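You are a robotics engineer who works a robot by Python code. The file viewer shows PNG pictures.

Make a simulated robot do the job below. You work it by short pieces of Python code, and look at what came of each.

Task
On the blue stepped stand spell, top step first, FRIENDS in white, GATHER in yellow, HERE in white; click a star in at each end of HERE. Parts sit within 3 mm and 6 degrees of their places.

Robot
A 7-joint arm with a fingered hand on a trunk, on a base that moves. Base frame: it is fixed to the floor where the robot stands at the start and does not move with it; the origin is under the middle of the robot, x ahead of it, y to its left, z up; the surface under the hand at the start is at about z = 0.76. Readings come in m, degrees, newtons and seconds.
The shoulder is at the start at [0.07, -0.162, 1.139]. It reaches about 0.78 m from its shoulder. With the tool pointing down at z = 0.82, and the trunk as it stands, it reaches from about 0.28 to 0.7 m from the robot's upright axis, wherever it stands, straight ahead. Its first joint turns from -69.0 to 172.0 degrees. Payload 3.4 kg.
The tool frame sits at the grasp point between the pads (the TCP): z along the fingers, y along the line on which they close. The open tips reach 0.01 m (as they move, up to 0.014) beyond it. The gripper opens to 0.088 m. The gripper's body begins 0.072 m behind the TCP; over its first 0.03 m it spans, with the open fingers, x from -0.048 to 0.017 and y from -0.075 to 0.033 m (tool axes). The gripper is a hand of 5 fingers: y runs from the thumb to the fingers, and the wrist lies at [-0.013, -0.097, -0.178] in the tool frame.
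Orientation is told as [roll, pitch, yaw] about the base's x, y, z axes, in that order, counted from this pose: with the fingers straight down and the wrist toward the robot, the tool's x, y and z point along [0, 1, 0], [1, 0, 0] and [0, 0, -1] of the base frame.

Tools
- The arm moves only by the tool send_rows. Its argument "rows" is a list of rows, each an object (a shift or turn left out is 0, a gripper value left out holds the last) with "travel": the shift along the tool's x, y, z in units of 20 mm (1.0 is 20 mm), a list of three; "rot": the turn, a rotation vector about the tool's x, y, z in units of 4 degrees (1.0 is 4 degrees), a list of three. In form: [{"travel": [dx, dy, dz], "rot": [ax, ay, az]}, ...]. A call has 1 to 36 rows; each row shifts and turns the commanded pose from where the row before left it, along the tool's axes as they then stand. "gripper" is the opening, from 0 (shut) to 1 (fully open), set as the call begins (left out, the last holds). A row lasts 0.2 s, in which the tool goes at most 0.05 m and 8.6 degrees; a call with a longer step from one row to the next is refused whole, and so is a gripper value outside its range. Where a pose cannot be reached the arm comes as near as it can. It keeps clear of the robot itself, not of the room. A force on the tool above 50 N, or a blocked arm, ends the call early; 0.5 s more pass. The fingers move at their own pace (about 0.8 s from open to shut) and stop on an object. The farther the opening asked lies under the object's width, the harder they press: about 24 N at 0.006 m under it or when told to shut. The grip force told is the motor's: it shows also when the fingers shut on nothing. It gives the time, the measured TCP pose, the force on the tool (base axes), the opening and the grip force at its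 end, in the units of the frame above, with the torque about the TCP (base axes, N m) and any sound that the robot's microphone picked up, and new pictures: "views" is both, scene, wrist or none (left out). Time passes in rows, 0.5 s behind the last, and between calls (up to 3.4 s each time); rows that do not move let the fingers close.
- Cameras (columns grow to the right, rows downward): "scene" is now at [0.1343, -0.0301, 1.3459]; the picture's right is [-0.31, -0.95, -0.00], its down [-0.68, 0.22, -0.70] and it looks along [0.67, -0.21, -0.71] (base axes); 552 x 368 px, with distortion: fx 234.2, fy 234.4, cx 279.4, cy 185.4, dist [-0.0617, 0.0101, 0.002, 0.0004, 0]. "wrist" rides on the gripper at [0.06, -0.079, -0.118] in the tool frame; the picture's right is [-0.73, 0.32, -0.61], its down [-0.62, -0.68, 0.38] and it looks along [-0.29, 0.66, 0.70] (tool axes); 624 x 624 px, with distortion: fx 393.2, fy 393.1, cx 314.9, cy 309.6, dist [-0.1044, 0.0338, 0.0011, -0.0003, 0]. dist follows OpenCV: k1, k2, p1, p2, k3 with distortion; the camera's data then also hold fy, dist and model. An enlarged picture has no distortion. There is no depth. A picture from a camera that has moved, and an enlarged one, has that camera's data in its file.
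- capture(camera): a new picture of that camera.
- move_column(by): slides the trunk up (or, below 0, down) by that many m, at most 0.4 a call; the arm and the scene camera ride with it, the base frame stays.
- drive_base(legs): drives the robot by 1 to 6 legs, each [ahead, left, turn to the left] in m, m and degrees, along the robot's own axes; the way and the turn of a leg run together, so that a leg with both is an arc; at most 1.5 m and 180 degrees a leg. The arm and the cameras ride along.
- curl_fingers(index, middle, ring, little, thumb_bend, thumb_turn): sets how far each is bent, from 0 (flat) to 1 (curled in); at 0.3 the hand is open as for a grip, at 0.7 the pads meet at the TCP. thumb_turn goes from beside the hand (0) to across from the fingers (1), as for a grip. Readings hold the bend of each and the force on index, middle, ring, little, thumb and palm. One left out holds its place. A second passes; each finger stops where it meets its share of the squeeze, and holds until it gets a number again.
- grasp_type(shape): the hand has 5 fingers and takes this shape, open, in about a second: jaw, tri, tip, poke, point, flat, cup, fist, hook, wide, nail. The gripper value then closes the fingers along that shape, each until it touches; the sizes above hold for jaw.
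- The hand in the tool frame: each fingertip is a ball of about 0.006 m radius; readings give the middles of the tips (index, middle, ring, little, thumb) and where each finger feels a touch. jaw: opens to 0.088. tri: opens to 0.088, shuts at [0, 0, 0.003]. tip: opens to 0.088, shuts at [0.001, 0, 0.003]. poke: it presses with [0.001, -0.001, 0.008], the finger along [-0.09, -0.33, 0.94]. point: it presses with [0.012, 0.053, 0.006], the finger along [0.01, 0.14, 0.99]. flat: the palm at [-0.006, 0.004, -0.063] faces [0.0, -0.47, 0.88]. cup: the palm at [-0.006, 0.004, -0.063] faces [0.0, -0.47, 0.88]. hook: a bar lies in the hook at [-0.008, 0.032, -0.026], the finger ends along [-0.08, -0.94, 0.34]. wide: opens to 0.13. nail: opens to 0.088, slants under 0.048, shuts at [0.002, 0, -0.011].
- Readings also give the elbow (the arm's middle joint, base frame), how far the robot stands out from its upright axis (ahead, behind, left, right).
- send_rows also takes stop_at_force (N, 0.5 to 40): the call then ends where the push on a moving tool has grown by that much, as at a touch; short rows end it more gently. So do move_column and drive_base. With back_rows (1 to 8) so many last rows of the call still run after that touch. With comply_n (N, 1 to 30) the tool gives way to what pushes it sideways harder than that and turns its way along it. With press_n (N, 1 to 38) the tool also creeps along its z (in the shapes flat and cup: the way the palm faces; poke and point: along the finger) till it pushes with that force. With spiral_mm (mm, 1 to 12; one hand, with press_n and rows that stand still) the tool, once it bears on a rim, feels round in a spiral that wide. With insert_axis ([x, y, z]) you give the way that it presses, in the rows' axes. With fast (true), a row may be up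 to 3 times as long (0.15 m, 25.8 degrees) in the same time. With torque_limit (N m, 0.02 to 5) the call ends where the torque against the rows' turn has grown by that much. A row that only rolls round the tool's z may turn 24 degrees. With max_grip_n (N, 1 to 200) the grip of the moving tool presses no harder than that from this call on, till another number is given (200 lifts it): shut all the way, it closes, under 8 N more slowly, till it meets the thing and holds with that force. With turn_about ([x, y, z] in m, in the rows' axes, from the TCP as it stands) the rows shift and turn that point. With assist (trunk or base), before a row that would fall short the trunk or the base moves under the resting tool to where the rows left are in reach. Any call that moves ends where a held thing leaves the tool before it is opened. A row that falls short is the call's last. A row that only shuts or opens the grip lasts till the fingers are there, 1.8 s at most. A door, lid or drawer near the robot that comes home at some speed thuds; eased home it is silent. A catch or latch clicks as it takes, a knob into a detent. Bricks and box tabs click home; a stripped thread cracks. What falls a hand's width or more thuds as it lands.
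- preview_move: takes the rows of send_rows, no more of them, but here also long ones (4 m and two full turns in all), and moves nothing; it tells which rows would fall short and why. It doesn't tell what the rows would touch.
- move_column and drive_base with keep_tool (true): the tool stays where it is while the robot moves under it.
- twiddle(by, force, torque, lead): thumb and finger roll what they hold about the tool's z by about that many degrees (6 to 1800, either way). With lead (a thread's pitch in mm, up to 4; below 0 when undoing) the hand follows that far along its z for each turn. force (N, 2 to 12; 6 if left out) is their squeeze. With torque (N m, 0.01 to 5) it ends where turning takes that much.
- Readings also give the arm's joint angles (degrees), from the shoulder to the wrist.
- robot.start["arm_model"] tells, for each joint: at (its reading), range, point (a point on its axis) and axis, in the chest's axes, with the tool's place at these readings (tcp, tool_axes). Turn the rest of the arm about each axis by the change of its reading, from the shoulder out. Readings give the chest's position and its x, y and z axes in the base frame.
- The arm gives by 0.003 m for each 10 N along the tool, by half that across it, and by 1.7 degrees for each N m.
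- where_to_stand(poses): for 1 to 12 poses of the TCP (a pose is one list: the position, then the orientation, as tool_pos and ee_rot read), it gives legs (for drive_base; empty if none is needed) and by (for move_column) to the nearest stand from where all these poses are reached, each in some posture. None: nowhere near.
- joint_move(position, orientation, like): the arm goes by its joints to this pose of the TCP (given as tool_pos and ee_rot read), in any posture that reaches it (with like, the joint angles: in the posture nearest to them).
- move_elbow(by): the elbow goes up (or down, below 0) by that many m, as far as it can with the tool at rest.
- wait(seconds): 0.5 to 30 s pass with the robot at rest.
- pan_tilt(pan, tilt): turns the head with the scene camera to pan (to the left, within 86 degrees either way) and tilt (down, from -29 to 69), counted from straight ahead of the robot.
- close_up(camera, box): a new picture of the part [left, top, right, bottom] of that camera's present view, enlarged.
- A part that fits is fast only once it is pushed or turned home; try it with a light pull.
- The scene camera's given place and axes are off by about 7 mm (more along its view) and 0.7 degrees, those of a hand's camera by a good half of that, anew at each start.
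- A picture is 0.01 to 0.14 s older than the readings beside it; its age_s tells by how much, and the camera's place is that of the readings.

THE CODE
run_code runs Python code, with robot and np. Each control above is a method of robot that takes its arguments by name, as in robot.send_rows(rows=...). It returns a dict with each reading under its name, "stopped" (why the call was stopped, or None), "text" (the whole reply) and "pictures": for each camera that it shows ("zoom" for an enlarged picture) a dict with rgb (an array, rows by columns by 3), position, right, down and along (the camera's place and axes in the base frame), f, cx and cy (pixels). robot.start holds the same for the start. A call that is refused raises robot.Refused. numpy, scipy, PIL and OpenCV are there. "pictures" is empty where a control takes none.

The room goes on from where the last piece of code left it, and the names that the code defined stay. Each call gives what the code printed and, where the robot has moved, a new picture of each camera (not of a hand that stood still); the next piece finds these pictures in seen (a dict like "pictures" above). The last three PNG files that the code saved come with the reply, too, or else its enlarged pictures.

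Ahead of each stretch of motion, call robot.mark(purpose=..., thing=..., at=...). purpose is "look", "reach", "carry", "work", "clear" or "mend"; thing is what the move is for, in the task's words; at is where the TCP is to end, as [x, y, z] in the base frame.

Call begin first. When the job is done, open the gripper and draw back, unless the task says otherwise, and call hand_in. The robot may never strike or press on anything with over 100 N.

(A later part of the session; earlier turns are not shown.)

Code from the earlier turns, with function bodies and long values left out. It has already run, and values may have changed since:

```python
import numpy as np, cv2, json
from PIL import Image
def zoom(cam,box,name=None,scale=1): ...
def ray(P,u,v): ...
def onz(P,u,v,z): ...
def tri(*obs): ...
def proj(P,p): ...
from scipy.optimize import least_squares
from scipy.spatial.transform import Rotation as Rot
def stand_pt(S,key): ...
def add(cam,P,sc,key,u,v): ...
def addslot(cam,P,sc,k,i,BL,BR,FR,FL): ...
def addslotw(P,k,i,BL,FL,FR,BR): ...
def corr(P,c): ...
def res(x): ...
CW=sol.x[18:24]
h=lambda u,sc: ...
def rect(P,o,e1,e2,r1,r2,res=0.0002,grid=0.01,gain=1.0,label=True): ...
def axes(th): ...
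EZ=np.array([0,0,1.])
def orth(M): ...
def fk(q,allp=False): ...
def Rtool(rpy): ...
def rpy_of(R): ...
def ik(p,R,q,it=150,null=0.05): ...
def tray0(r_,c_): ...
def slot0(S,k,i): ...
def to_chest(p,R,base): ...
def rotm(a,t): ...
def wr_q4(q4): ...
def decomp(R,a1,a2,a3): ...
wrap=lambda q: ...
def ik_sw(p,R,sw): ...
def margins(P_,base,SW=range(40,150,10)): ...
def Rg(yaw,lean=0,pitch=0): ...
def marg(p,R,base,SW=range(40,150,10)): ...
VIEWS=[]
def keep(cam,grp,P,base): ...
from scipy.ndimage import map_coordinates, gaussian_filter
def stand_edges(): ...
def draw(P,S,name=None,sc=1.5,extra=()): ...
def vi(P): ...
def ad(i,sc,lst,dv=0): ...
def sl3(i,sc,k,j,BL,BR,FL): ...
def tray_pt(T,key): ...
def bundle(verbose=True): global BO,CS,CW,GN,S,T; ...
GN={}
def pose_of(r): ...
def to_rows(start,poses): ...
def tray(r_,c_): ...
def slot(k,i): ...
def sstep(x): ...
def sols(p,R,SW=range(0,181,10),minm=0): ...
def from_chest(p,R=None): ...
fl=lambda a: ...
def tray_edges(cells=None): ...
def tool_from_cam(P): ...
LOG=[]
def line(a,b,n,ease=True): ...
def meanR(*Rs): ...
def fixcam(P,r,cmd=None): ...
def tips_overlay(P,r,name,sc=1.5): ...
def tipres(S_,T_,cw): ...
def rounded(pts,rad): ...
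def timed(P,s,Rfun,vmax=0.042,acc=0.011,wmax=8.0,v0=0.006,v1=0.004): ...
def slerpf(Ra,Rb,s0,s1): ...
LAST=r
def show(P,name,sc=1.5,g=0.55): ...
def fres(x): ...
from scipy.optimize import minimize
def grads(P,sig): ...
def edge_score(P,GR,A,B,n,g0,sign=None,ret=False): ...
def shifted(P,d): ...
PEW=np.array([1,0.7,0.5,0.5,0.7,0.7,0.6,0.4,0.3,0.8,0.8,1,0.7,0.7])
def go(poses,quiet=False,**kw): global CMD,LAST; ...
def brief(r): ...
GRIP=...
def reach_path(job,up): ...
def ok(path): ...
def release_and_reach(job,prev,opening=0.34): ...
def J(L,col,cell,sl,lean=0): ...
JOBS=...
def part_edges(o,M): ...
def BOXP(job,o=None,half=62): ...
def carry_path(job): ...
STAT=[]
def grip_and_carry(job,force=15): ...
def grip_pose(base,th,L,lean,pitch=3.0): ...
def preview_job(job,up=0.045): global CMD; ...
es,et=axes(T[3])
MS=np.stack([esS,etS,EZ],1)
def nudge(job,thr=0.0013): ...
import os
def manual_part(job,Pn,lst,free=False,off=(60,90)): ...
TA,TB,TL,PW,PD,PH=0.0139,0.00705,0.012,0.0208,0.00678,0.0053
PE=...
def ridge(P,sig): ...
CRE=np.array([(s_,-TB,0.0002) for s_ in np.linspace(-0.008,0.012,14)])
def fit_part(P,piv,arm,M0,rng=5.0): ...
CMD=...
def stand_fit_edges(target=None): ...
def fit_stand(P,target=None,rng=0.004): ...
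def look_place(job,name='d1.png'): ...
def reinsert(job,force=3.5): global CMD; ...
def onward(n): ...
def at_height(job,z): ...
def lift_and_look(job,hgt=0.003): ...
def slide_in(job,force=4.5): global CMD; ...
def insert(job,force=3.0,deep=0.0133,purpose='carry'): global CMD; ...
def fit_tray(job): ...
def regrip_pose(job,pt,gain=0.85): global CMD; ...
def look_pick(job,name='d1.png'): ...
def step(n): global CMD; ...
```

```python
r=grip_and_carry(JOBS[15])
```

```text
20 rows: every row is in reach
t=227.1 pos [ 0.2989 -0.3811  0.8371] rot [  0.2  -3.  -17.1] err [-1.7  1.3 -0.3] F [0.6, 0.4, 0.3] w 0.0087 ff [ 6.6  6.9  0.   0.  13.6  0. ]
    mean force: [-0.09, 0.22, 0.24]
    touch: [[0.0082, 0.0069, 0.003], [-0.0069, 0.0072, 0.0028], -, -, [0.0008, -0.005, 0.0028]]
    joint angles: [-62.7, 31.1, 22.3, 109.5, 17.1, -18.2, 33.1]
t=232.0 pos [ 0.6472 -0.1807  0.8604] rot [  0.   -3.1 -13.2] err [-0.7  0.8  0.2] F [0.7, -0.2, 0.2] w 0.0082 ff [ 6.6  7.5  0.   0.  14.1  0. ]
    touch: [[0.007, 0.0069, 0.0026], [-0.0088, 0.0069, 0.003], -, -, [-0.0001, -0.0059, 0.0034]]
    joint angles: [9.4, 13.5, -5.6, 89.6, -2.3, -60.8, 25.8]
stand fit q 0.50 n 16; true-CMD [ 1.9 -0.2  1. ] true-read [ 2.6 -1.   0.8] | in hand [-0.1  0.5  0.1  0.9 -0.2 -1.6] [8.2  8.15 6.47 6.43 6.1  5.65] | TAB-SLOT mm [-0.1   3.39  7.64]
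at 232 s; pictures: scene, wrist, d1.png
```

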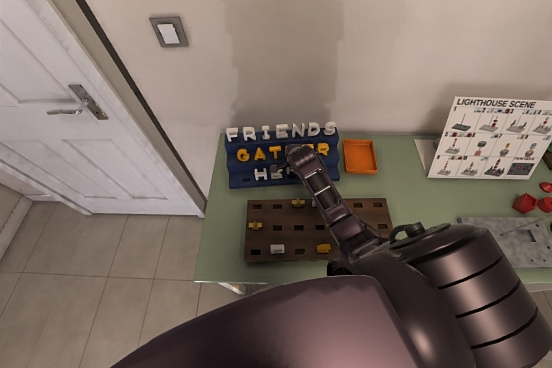

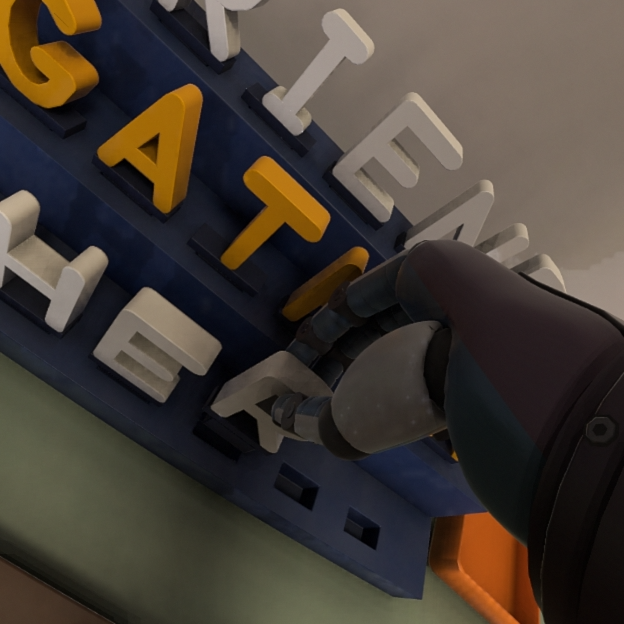

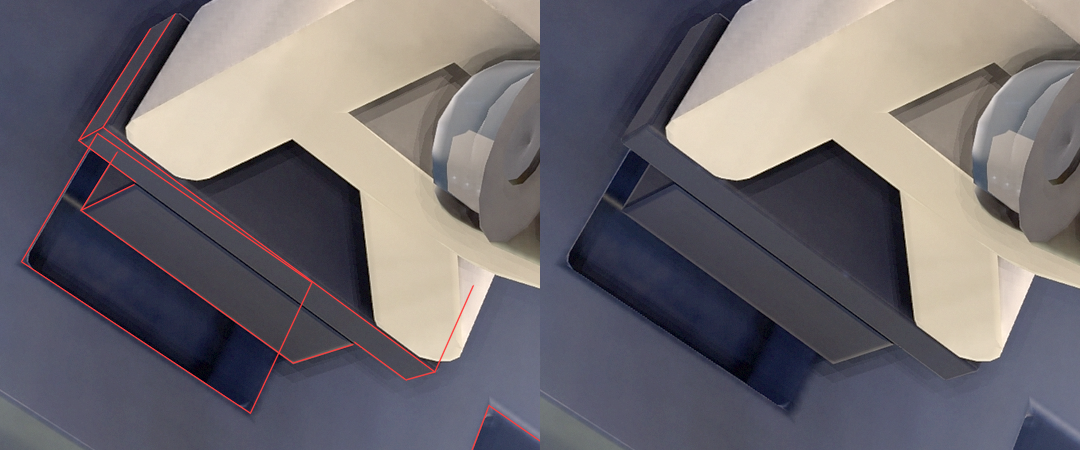

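```python
BIAS=np.array([0.0003,0.002]);JOBS[16]['lean']=10
step(15)
```

```text
stand fit q 0.50 n 16; true-CMD [ 1.9 -0.3  1. ] true-read [ 2.6 -1.1  0.8] | in hand [ 0.2  0.3  0.4  1.   0.1 -1.4] [8.2  8.18 6.42 6.34 6.3  6.03] | TAB-SLOT mm [-0.14  3.28  7.86]
tab at known height [0.04 3.52 7.36]
t=234.0 pos [ 0.6438 -0.1806  0.8416] rot [  0.1  -3.  -12.4] err [-0.7  0.   0. ] F [-0.3, 0.2, 1.0] w 0.0082 ff [ 6.8  7.8  0.1  0.  14.3  0. ]
    touch: [[0.0069, 0.0072, 0.0029], [-0.0084, 0.0074, 0.0027], -, -, [-0.0011, -0.0069, 0.0033]]
    joint angles: [8.6, 13.2, -5.9, 86.6, -2.4, -56.9, 25.7]
    stopped in row 6: the force on the tool changed by as much as was asked; the commanded pose now lies on the row's line, as far along as the tool got
depth mm 12.3
13 rows: every row is in reach
t=239.0 pos [ 0.4009 -0.0521  0.8375] rot [  9.8  -3.1 -17.1] err [-1.8 -0.2  0.2] F [0.5, 0.4, 0.1] w 0.0237 ff [0.  0.  0.  0.  0.  0.1]
    joint angles: [-31.2, 11.0, -25.1, 120.4, -32.2, -56.0, 60.5]
true-CMD (s,t,z) [ 1.6 -0.8 -0.4] score 6.4 27
at 239 s; pictures: scene, wrist, d0.png, d1.png
```

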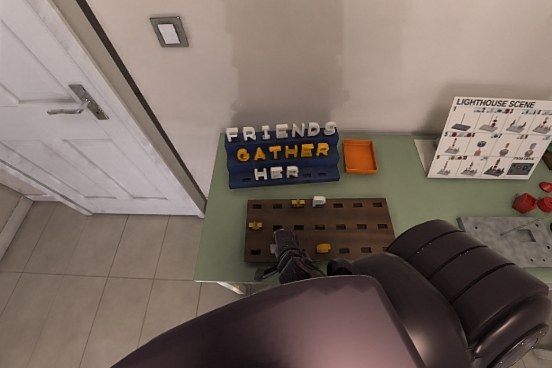

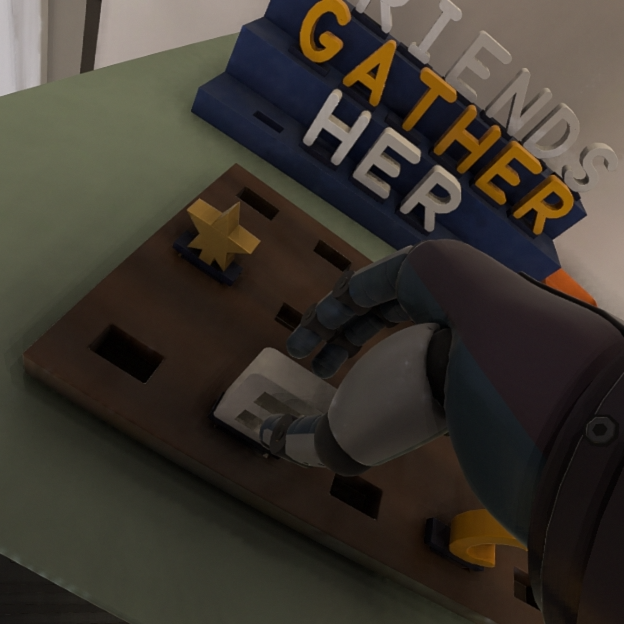

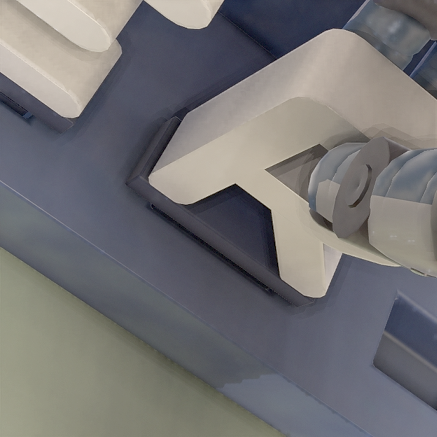

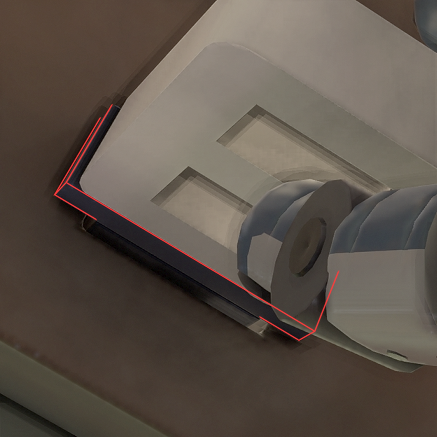

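```python
BIAS=np.array([-0.001,0.0015]);r=grip_and_carry(JOBS[16])
```

```text
17 rows: every row is in reach
t=240.1 pos [ 0.4009 -0.0521  0.8374] rot [  9.9  -3.  -17.1] err [-1.8 -0.2  0.1] F [-0.8, 0.0, -0.1] w 0.0084 ff [ 5.8  7.2  0.1  0.  13.   0. ]
    mean force: [0.09, 0.14, 0.4]
    touch: [[0.0064, 0.0081, 0.0029], [-0.0069, 0.0063, 0.0032], -, -, [0.0003, -0.0057, 0.0031]]
    joint angles: [-31.2, 11.0, -25.1, 120.4, -32.2, -56.0, 60.5]
t=244.6 pos [ 0.6293 -0.2409  0.8581] rot [ 10.2  -3.3 -13.4] err [-3.5 -0.9 -2.1] F [-0.2, 0.1, -0.2] w 0.0077 ff [ 6.6  8.1  0.1  0.  14.7  0. ]
    touch: [[0.0075, 0.0074, 0.0033], [-0.0087, 0.0067, 0.0031], -, -, [-0.0013, -0.0069, 0.0027]]
    joint angles: [3.9, 29.6, -6.7, 89.5, 20.6, -49.8, 29.5]
stand fit q 0.44 n 13; true-CMD [-1.1 -1.  -1.7] true-read [ 2.4 -0.1  0.4] | in hand [ 2.   0.9  0.6  1.2  0.1 -0.3] [7.12 7.1  6.74 6.56 5.76 5.69] | TAB-SLOT mm [ 4.02 -0.04  5.39]
at 245 s; pictures: scene, wrist, d1.png
```

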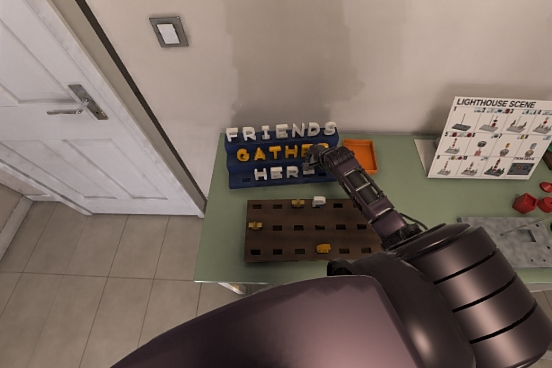

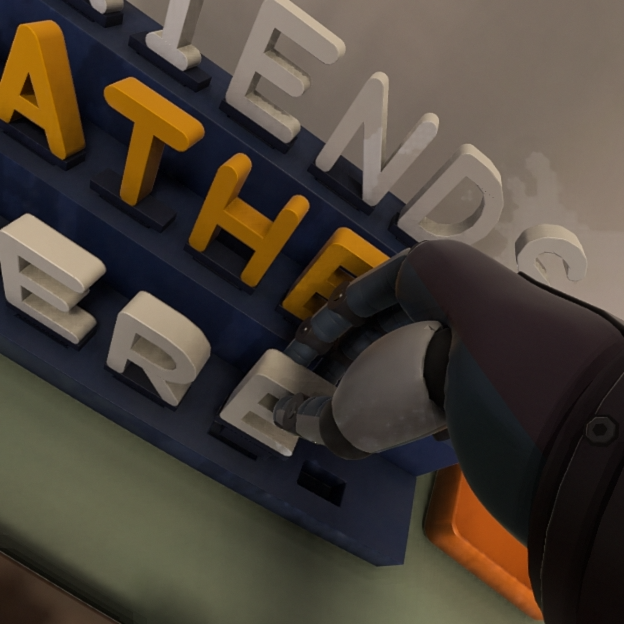

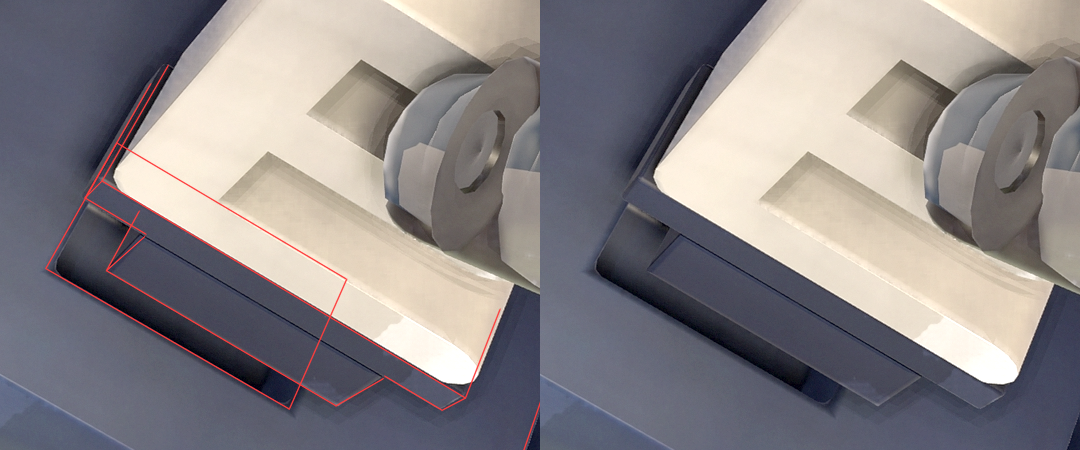

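```python
job=JOBS[16];look_place(job,'d2.png');os.remove('d2.png');at_height(job,job['fit'][0][2]-0.0004)
f=job['fit'];job['fit']=(f[0]-[0.0004,0,0],)+f[1:]
good=insert(job)
if good and LAST['stopped']: CMD=(CMD[0]+EZ*0.001,CMD[1])
Pw=corr(seen['wrist'],CW);pt,Rt=tool_from_cam(seen['wrist'])
for nm,uv in [('DIP held',(302,327)),('PIP held',(335,292)),('DIP open',(308,320)),('PIP open',(342,285))]:
    o,d=ray(Pw,*uv);o=Rt.T@(o-pt);d=Rt.T@d;print(nm,o+d*(0.0148-o[0])/d[0])
if good:
    for lean in (-10,-6,0):
        print(lean,end=' ');preview_job(J('*','',(2,2),(0,0),lean))
    preview_job(J('*','',(1,0),(0,5),10))
show(zoom('wrist',[270,430,374,534]),'d1.png',1,0.45)
```

```text
stand fit q 0.44 n 13; true-CMD [-1.1 -1.  -1.7] true-read [ 2.4 -0.1  0.4] | in hand [ 1.8  1.   0.5  1.2 -0.1 -0.4] [7.14 7.05 6.76 6.54 5.74 5.72] | TAB-SLOT mm [4.12 0.03 5.21]
tab at known height [4.21 0.22 4.81]
t=246.0 pos [ 0.6313 -0.2368  0.8545] rot [ 10.2  -3.3 -13.4] err [-2.1 -0.6  0. ] F [0.9, -0.2, -0.2] w 0.0060 ff [ 6.3  8.7  0.   0.  15.   0. ]
    touch: [[0.0078, 0.006, 0.0034], [-0.0064, 0.0065, 0.0034], -, -, [-0.0009, -0.0074, 0.0026]]
    joint angles: [4.4, 28.9, -7.0, 88.8, 19.9, -49.5, 29.5]
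    stopped in row 4: the force on the tool changed by as much as was asked; the commanded pose now lies on the row's line, as far along as the tool got
depth mm -0.9
stand fit q 0.40 n 12; true-CMD [-0.1 -1.2  0.8] true-read [ 2.  -0.6  0.8] | in hand [-1.8  0.9  0.3  0.4  1.1  4.7] [7.48 6.99 6.83 6.41 6.39 6.32] | TAB-SLOT mm [-4.66 -0.17  1.86]
DIP held [ 0.0148  0.0169 -0.0079]
PIP held [ 0.0148  0.0294 -0.0229]
DIP open [ 0.0148  0.0197 -0.0104]
PIP open [ 0.0148  0.0317 -0.0261]
at 246 s; pictures: scene, wrist, d1.png
```

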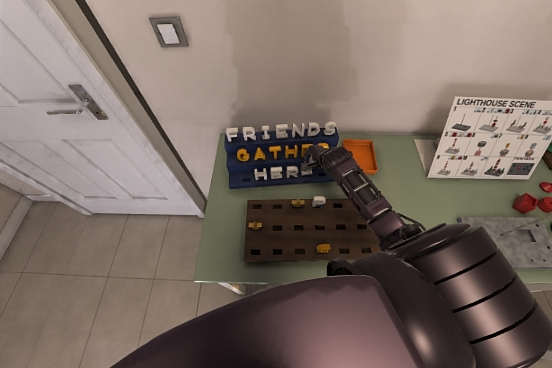

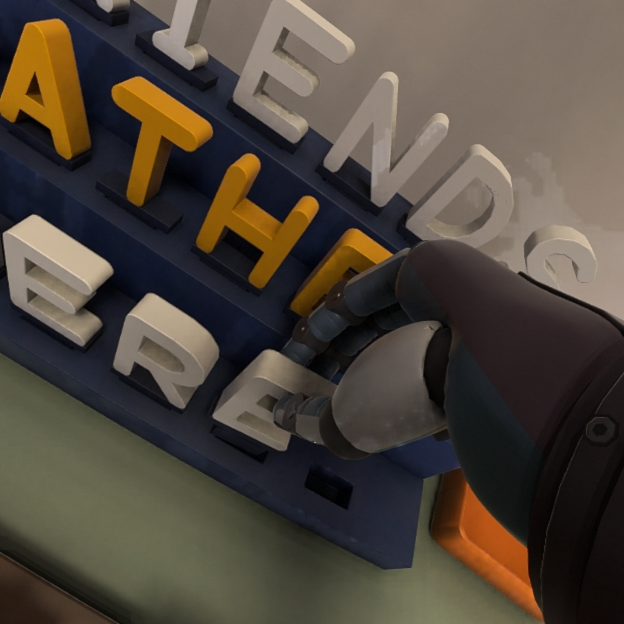

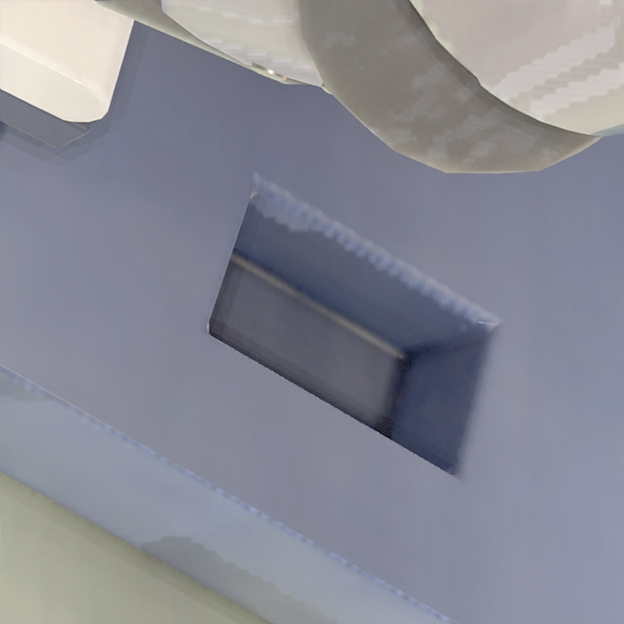

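```python
_=look_place(JOBS[16])
for s_ in STAT[-3:]: print((MS.T@(s_[1]-slot(0,4))*1e3).round(1),(MS.T@(s_[2]-slot(0,4))*1e3).round(1),(MS.T@(s_[3]-slot(0,4))*1e3).round(1),s_[4]*1e3,s_[5].round(1))
for c,r_ in LOG[-3:]: print(r_['fingertips'])
```

```text
stand fit q 0.40 n 12; true-CMD [-0.1 -1.2  0.7] true-read [ 2.  -0.6  0.7] | in hand [-1.8  0.8  0.3  0.5  1.   4.7] [7.46 6.9  6.81 6.39 6.38 6.36] | TAB-SLOT mm [-4.63 -0.12  1.79]
[ 0.5  0.4 74.3] [ 2.2 -2.8 72.2] [ 1.7 -0.4 72.5] [4.1226 0.0341 5.2127] [ 1.8  1.   0.5  1.2 -0.1 -0.4]
[-3.3  0.1 68.6] [-2.3 -1.8 68.6] [-2.2  0.3 69.3] [-4.6603 -0.1714  1.8571] [-1.8  0.9  0.3  0.4  1.1  4.7]
[-3.3  0.1 68.6] [-2.3 -1.8 68.6] [-2.2  0.3 69.3] [-4.6339 -0.1206  1.7888] [-1.8  0.8  0.3  0.5  1.   4.7]
[[0.007, 0.011, 0.0034], [-0.0076, 0.0104, 0.0032], [-0.0216, -0.0056, -0.0492], [-0.0299, -0.0062, -0.0531], [0.0009, -0.0092, 0.0026]]
[[0.007, 0.011, 0.0034], [-0.008, 0.0094, 0.0028], [-0.0203, -0.0028, -0.0547], [-0.0307, -0.0046, -0.0581], [-0.0012, -0.0096, 0.0031]]
[[0.0081, 0.01, 0.0028], [-0.0062, 0.0115, 0.0041], [-0.0203, -0.0028, -0.0547], [-0.0307, -0.0046, -0.0581], [-0.0012, -0.0096, 0.0031]]
at 246 s; pictures: d1.png
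```

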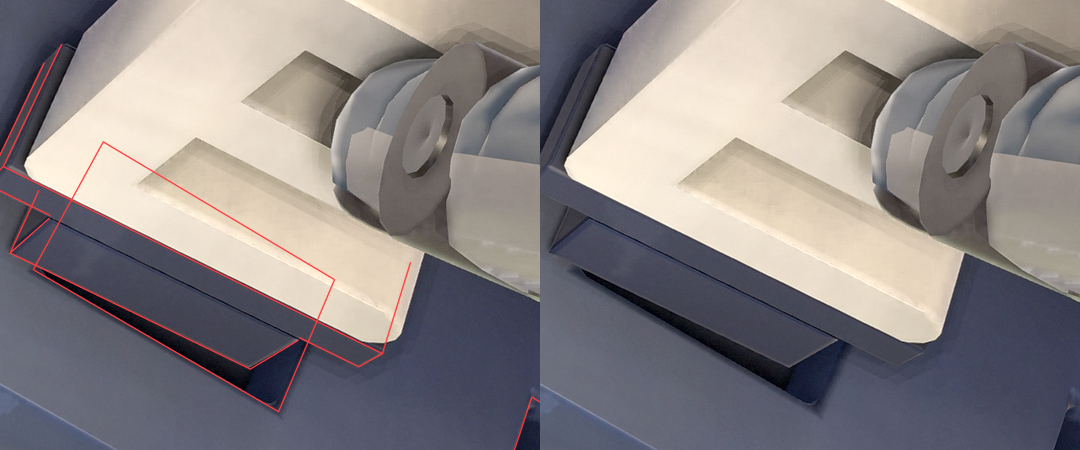

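```python
j=JOBS[16];f=j['fit'];x=f[1].copy();x[5]*=0.75;j['fit']=(f[0],x)+f[2:]
lift_and_look(j,0.003);print(LAST['fingertips'])
```

```text
tab at known height [-4.34  0.59  0.2 ]
t=246.9 pos [ 0.6292 -0.2398  0.8586] rot [  9.5  -2.5 -16. ] err [-3.1  0.2  1.1] F [-0.6, -0.6, 0.2] w 0.0065 ff [ 7.3  7.7  0.   0.  15.1  0. ]
    touch: [[0.0088, 0.007, 0.0033], [-0.0074, 0.0069, 0.0043], -, -, [-0.0002, -0.0074, 0.003]]
    joint angles: [4.1, 28.0, -5.9, 90.4, 17.1, -52.5, 32.0]
stand fit q 0.41 n 12; true-CMD [-1.3 -0.1  1.4] true-read [ 1.7 -0.3  0.3] | in hand [-1.2  1.   0.4  0.  -0.2 -0.3] [8.4  8.09 8.04 6.86 6.84 6.03] | TAB-SLOT mm [ 0.55 -2.27  5.65]
tab at known height [ 1.1  -1.22  3.2 ]
[[0.0081, 0.01, 0.0028], [-0.007, 0.01, 0.0047], [-0.0203, -0.0028, -0.0547], [-0.0307, -0.0046, -0.0581], [0.0003, -0.0104, 0.0032]]
at 247 s; pictures: scene, wrist, d1.png
```

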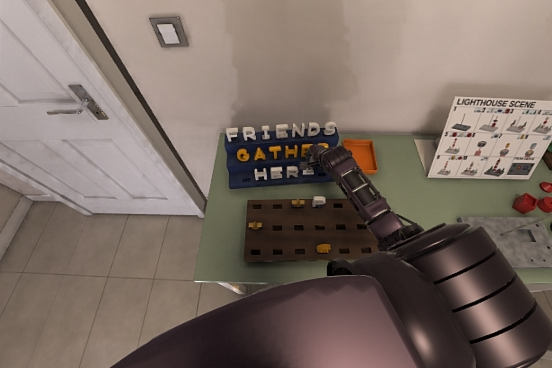

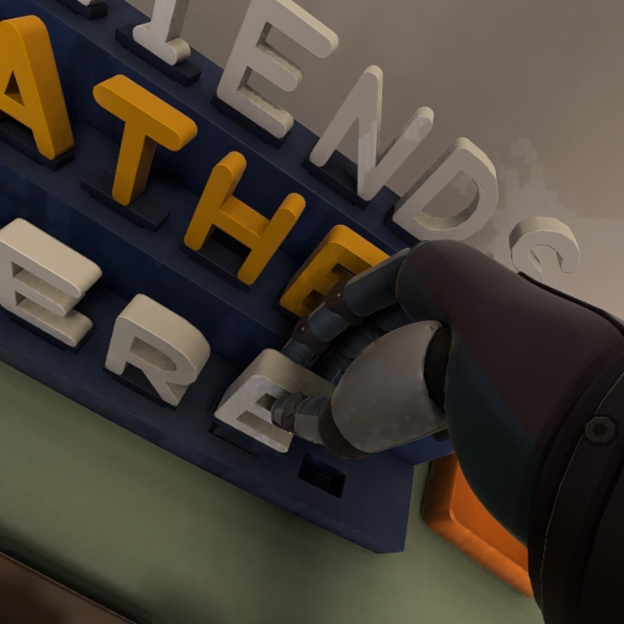

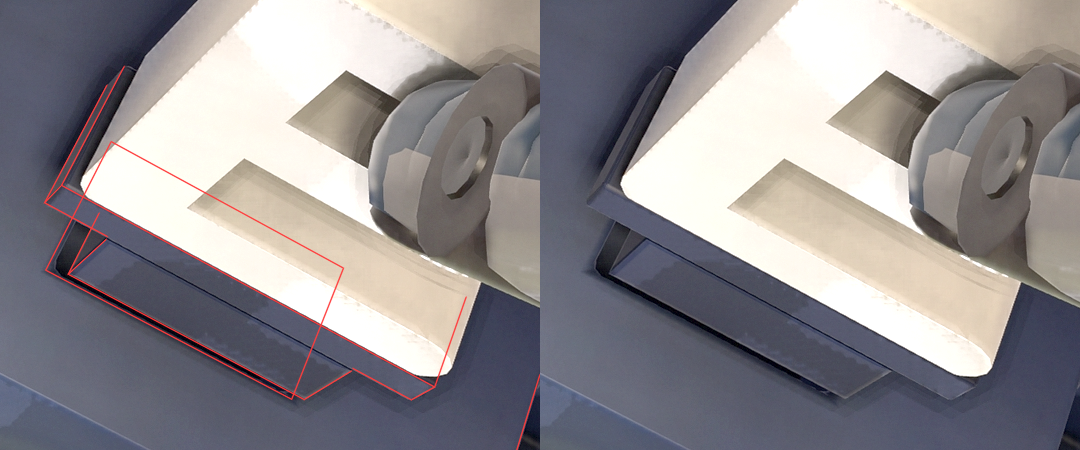

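```python
at_height(j,0.0041);f=j['fit'];j['fit']=(f[0]-[0.0003,0,0],)+f[1:]
good=insert(j,purpose='mend')
if good and LAST['stopped']: CMD=(CMD[0]+EZ*0.001,CMD[1])
if good:
    for lean in (-10,-6,0):
        print(lean,end=' ');preview_job(J('*','',(2,2),(0,0),lean))
    preview_job(J('*','',(1,0),(0,5),10))
```

```text
tab at known height [ 0.9 -1.6  4.1]
t=248.4 pos [ 0.63   -0.2398  0.8409] rot [  9.5  -2.6 -15.9] err [-4.  -0.   0.8] F [-1.2, -0.1, 2.3] w 0.0068 ff [ 7.4  7.8  0.   0.  15.5  0. ]
    touch: [[0.0083, 0.0068, 0.0032], [-0.0073, 0.0077, 0.0028], -, -, [0.0017, -0.007, 0.0029]]
    joint angles: [4.9, 26.9, -6.7, 86.0, 16.6, -48.8, 31.1]
depth mm 13.9
-10 star 10 15 every row is in reach
-6 star 10 15 every row is in reach
0 star 10 15 every row is in reach
star 14 17 every row is in reach
at 248 s; pictures: scene, wrist, d0.png
```

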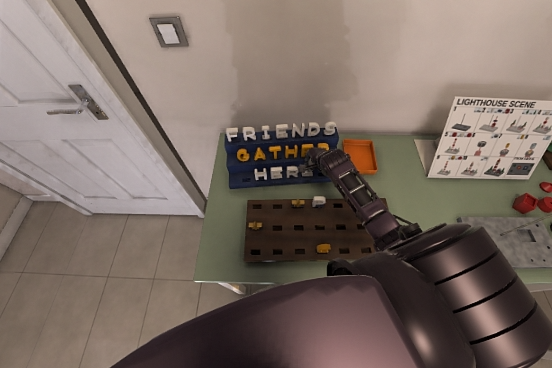

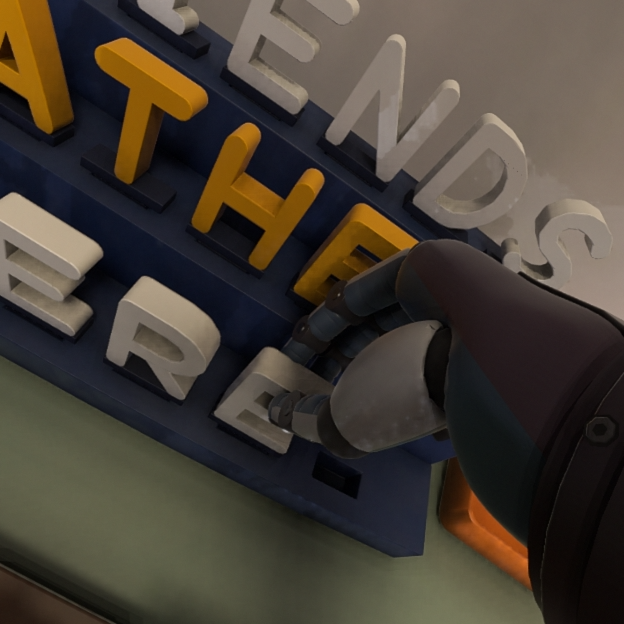

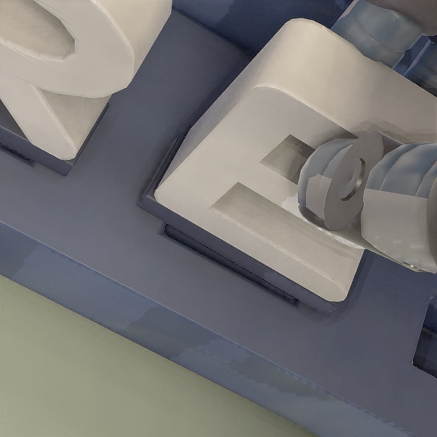

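```python
Pc=corr(VIEWS[33]['P'],CW+GN['w6'])
Image.fromarray(rect(Pc,tray(1,0)-et*0.0065,es,EZ,(-0.028,0.028),(-0.012,0.052),res=0.0001)).save('r1.png')
```

```text
at 248 s; pictures: r1.png
```

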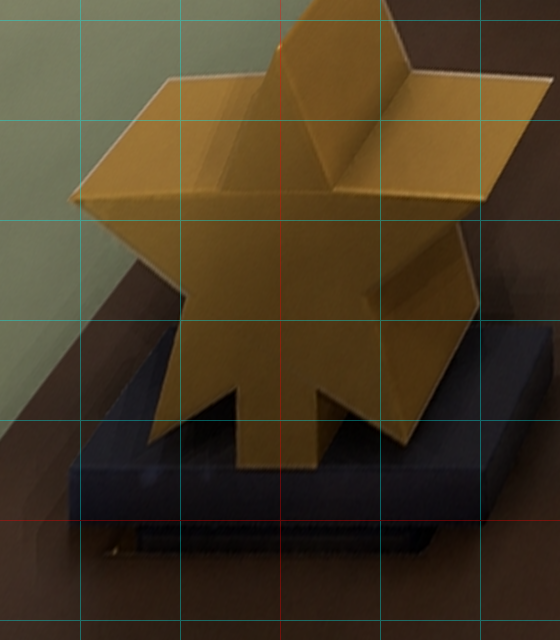

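```python
GRIP['*']=(0,0.028)
JOBS[17]=J('*','',(2,2),(0,0),-6);JOBS[18]=J('*','',(1,0),(0,5),10)
CMD=(CMD[0]+[-0.0005,0,0],CMD[1])
onward(16)
```

```text
10 rows: every row is in reach
t=252.2 pos [ 0.5294 -0.1643  0.8129] rot [ -5.8  -3.1 -17. ] err [-1.5  0.6  0.5] F [-0.6, 0.6, -0.2] w 0.0251 ff [0.  0.  0.  0.1 0.  0. ]
    joint angles: [-8.7, 16.5, -16.2, 102.1, -19.2, -62.7, 46.3]
true-CMD (s,t,z) [ 0.5 -0.5  0.4] score 3.4 12
at 252 s; pictures: scene, wrist, d1.png
```

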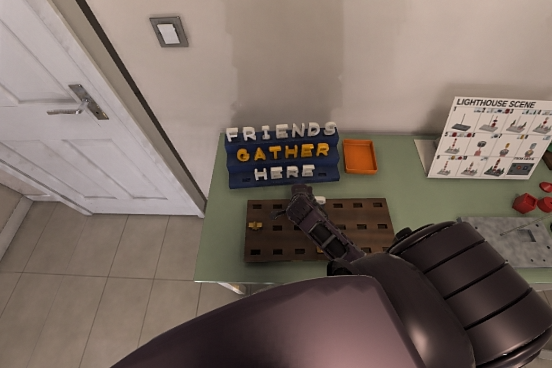

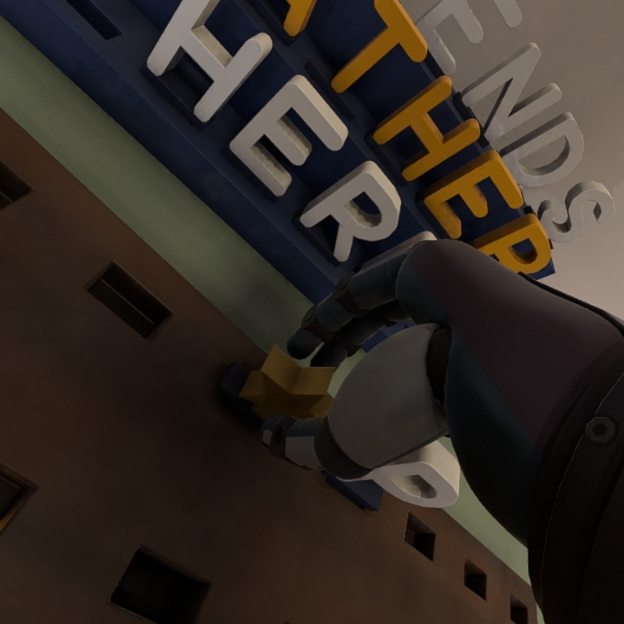

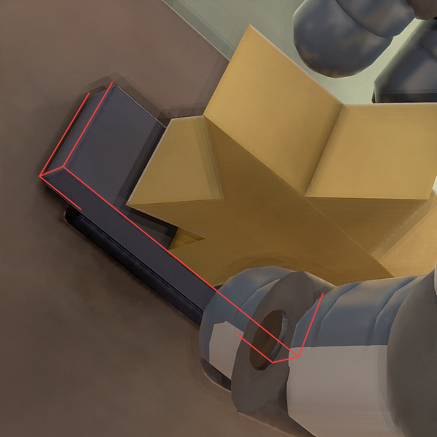

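```python
BIAS=np.array([0.0005,0.0015]);HOV=0.020;r=grip_and_carry(JOBS[17],force=20)
```

```text
15 rows: every row is in reach
t=253.7 pos [ 0.5304 -0.164   0.8121] rot [ -5.8  -3.1 -17. ] err [-0.5  0.9 -0.3] F [0.9, -0.6, 0.8] w 0.0052 ff [13.   8.7  0.   0.1 20.4  0. ]
    mean force: [0.25, -0.05, 0.22]
    touch: [[0.0108, 0.003, 0.0027], [-0.0089, 0.0048, 0.0032], -, -, [-0.0002, -0.0097, 0.0026]]
    joint angles: [-8.6, 16.4, -16.2, 101.9, -19.2, -62.7, 46.3]
t=257.2 pos [ 0.6829 -0.0219  0.8362] rot [ -6.1  -3.  -13.4] err [-1.  -1.1 -0.5] F [0.0, 0.3, -0.8] w 0.0045 ff [13.4  5.3  0.1  0.1 18.8  0. ]
    touch: [[0.0093, 0.0053, 0.0039], [-0.0059, 0.0033, 0.0017], -, -, [0.0039, -0.0093, 0.0032]]
    joint angles: [25.2, -1.2, -27.2, 64.1, -23.5, -63.0, 49.4]
stand fit q 0.35 n 8; true-CMD [ 1.  -0.7  0. ] true-read [1.9 0.3 0.6] | in hand [ -1.3   0.3  -0.1  -3.8  -1.7 -10.1] [6.76 6.15 3.24 3.23 2.81 2.27] | TAB-SLOT mm [-0.37 -2.82  8.02]
at 257 s; pictures: scene, wrist, d1.png
```

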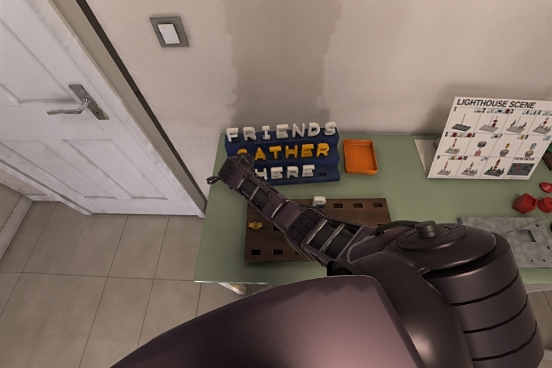

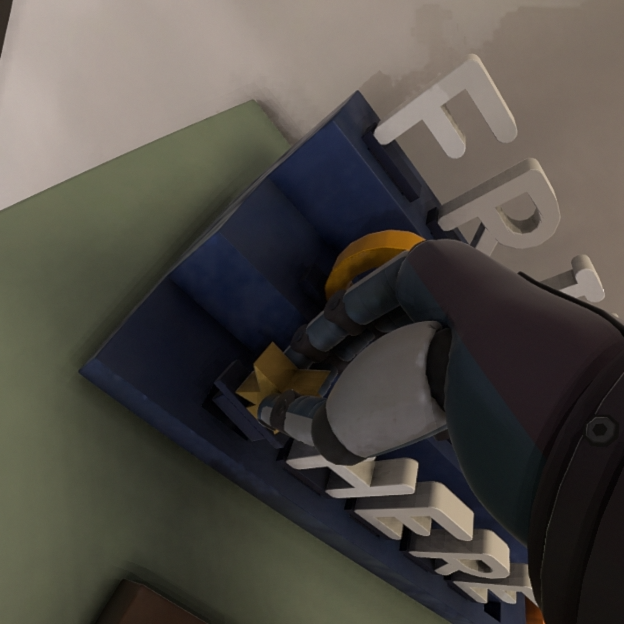

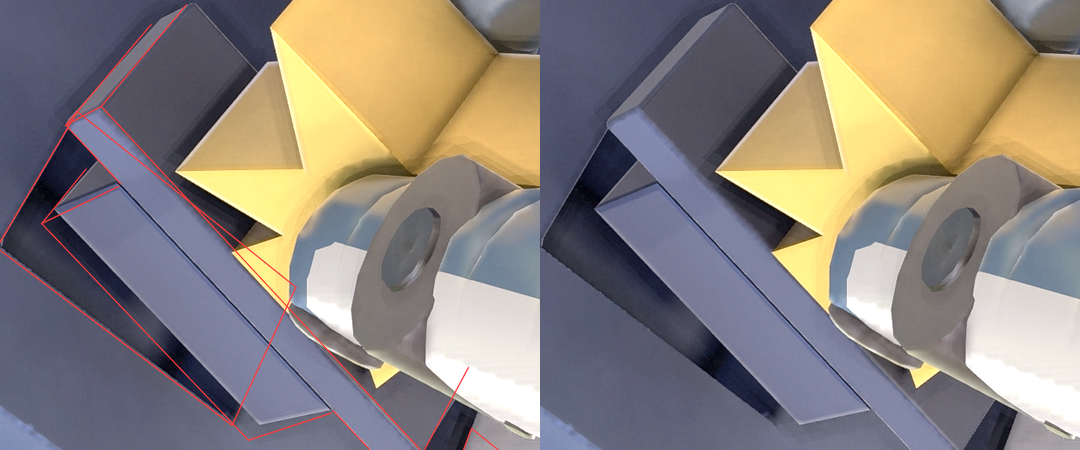

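```python
job=JOBS[17];Pn,Pw=look_place(job,'d2.png');os.remove('d2.png')
Q=dict(Pn);Q['rgb']=(255*np.clip(Pn['rgb']/150.,0,1)).astype(np.uint8);show(Q,'d1.png',1.5,0.7)
r=robot.wait(seconds=0.5);LAST=r;brief(r);print(r['fingertips'])
zoom('scene',[218,158,278,198],'d2.png',1.5);
```

```text
stand fit q 0.36 n 8; true-CMD [ 1.  -0.7 -0. ] true-read [2.  0.3 0.5] | in hand [-1.4 -0.9 -0.2 -0.6 -1.8 -9.7] [6.55 6.45 3.28 3.27 2.79 2.7 ] | TAB-SLOT mm [-0.24 -1.74  7.79]
t=257.7 pos [ 0.6832 -0.0217  0.8363] rot [ -6.1  -3.  -13.4] err [-0.7 -0.9 -0.4] F [-0.7, 0.6, -0.5] w 0.0050 ff [13.   6.2  0.   0.  19.1  0. ]
    mean force: [-0.3, 0.48, -0.12]
    touch: [[0.0081, 0.005, 0.0041], [-0.006, 0.0029, 0.0018], -, -, [0.0044, -0.0091, 0.0021]]
    joint angles: [25.2, -1.3, -27.2, 64.1, -23.6, -63.0, 49.4]
[[0.008, 0.0079, 0.0041], [-0.0049, 0.0072, 0.0028], [-0.0208, -0.0043, -0.0551], [-0.0313, -0.0043, -0.0589], [0.0047, -0.0131, 0.0024]]
at 258 s; pictures: scene, wrist, d1.png, d2.png
```

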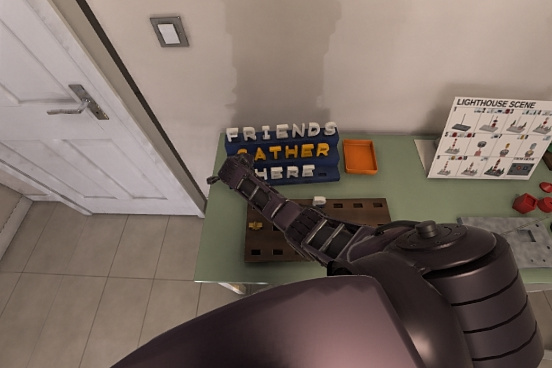

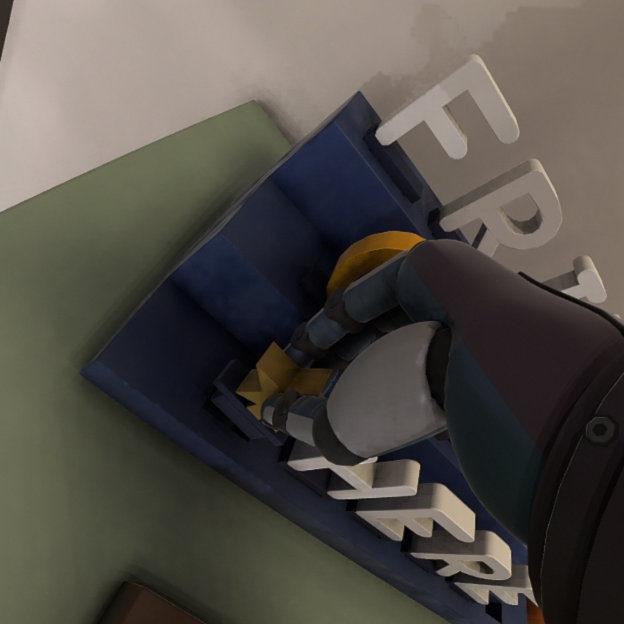

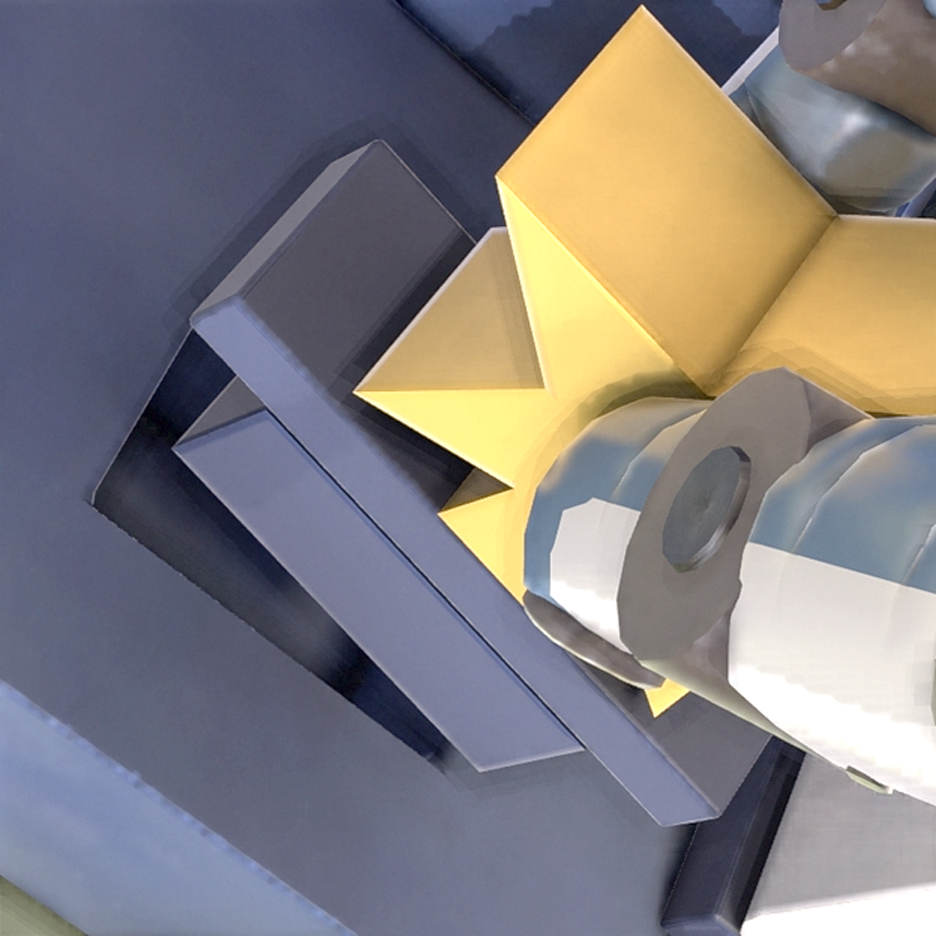

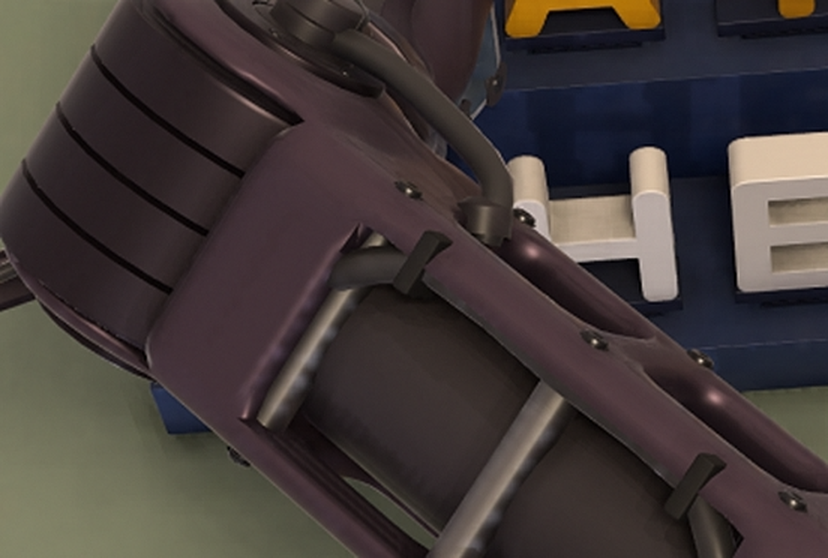

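```python
ds,zc=GRIP['*'];pt=job['fit'][4];piv=pt+CMD[1]@[0,-0.002,0.0027];arm=np.array([-ds,0,-zc]);sl=slot(0,0)
def spose(x):
    M=MS@Rot.from_rotvec(np.radians(x[3:6])).as_matrix();return piv+MS@(x[:3]*1e-3)+M@arm,M
def sf(x):
    o,M=spose(x);a,b,L=np.array([TA,TB,TL])+x[6:]*1e-3;w,d,hp=PW,PD,PH
    K=[((-w,d,hp),(381,140)),((-w,d,0),(338,158)),((-w,-d,hp),(240,296)),((-w,-d,0),(191,323)),((-a,-b,-L),(173,449)),((a,-b,-L),(480,771)),((-a,-b,0),(268,410)),((a,-b,0),(584,750)),((w,-d,hp),(720,816)),((w,-d,0),(667,826)),
       ((-0.0208,-0.0065,0.032),(497,178)),((-0.0208,0.0065,0.032),(643,5)),((-0.0129,-0.0065,0.0077),(354,392)),((-0.009,-0.0065,0.0225),(546,389)),((-0.004,-0.0065,0.0053),(440,514)),((0.0129,-0.0065,0.0077),(655,717))]
    return np.r_[np.concatenate([(proj(Pn,o+M@p)[0]-h(np.array(uv,float),1.5))/(1.3 if i<10 else 3) for i,(p,uv) in enumerate(K)]),x[:6]/[2,1,0.8,6,3,12],x[6:]/[1,1,3]]
s=least_squares(sf,np.zeros(9));x=s.x;o,M=spose(x);print(x.round(2),s.fun[:32].round(1))
print('tab bottom',MS.T@(o+M@[0,0,-TL-x[8]*1e-3]-sl)*1e3,'plate',MS.T@(o-sl)*1e3)
```

```text
[ -1.74  -2.39  -0.31   3.7   -2.97 -10.33  -0.     0.18  -0.24] [ 0.4 -0.8 -0.8  1.5 -1.6  1.   0.5 -2.4  0.2 -0.  -0.1  0.4  0.6  0.8  1.3  0.3 -0.7  0.3 -0.5 -0.5  0.6 -0.3 -0.6  1.7  0.6 -0.7  0.9 -0.4  0.  -0.9  0.5
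 -0.8]
tab bottom [ 0.5122 -0.3874  8.0723] plate [-0.1615 -1.0868 19.7876]
at 258 s; pictures: none, as the robot has not moved
```

```python
tab=o+M@[0,0,-TL];tb=MS.T@(tab-sl);a=tab-pt
Rc=Rot.from_rotvec(-MS@np.radians([1.8,-1.8,-10.0])).as_matrix()
p=CMD[0]-MS@(tb-[0,0,0.0058])-(Rc@a-a);tgt=(p,Rc@CMD[1])
robot.mark(purpose='carry',thing='star',at=fl(p));r=go(line(CMD,tgt,3))
def fit_part(P,piv,arm,M0,rng=5.0):
    def pose(x):
        M=M0@Rot.from_rotvec(np.radians(x[3:6])).as_matrix();return piv+M0@(x[:3]*1e-3)+M@arm,M
    def sc(x,G,g0,RD):
        o,M=pose(x);uv=proj(P,o+CRE@M.T)
        return (edge_score(P,G,o+PE[:,0]@M.T,o+PE[:,1]@M.T,12,g0)*PEW).sum()+1.5*map_coordinates(RD,[uv[:,1],uv[:,0]],order=1).mean()
    G1=grads(P,2.5);G2=grads(P,1.4);R1=ridge(P,2.5);R2=ridge(P,1.5);gs=np.arange(-rng,rng+0.01,0.4)
    cand=[np.array([a,t_-0.017*tl*abs(arm[2])*1e3,0,tl,0,y]) for a in gs*0.9 for t_ in gs for y in (-9,-6,-4,-2,0,2,4,6,9) for tl in (-3,0,3.5)]
    c=sorted(((sc(x,G1,0.004,R1),i) for i,x in enumerate(cand)),reverse=True);starts=[]
    for v,i in c:
        if all(np.linalg.norm((cand[i]-q)/[1,1,1,4,4,4])>0.7 for q in starts): starts.append(cand[i])
        if len(starts)==8: break
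    res=[];sg=np.array([2.5,2.0,0.7,5,3,8])
    for x0 in starts:
        for G,g0,RD in ((G1,0.005,R1),(G2,0.008,R2),(G2,0.008,R2)):
            o=minimize(lambda x:-sc(x,G,g0,RD)+0.07*((x/sg)**2).sum(),x0,method='Nelder-Mead',options=dict(initial_simplex=x0+np.vstack([np.zeros(6),np.diag([.3,.3,.3,.6,.6,.8])]),xatol=0.03,fatol=2e-3));x0=o.x
        res.append((o.fun,o.x))
    res.sort(key=lambda t:t[0]);return pose(res[0][1])+(res[0][1],[round(-t[0],2) for t in res])
_=look_place(job)
```

```text
t=258.8 pos [ 0.6857 -0.0209  0.8333] rot [-4.  -1.5 -3.5] err [ 0.3  0.7 -1.3] F [-0.4, 0.2, -0.8] w 0.0054 ff [11.5  9.2  0.   0.  19.5  0. ]
    touch: [[0.0046, 0.006, 0.0043], [-0.0055, 0.0039, 0.0016], -, -, [0.0027, -0.0095, 0.0019]]
    joint angles: [24.8, 2.6, -27.7, 66.6, -12.7, -58.2, 38.1]
stand fit q 0.33 n 8; true-CMD [ 2.   0.1 -0.5] true-read [ 1.6 -0.6  0.8] | in hand [-0.2 -1.3  0.3 -0.3 -2.4 -0.4] [8.95 8.95 8.95 8.95 8.78 8.78 7.43 6.01] | TAB-SLOT mm [1.14 0.51 5.75]
at 259 s; pictures: scene, wrist, d1.png
```

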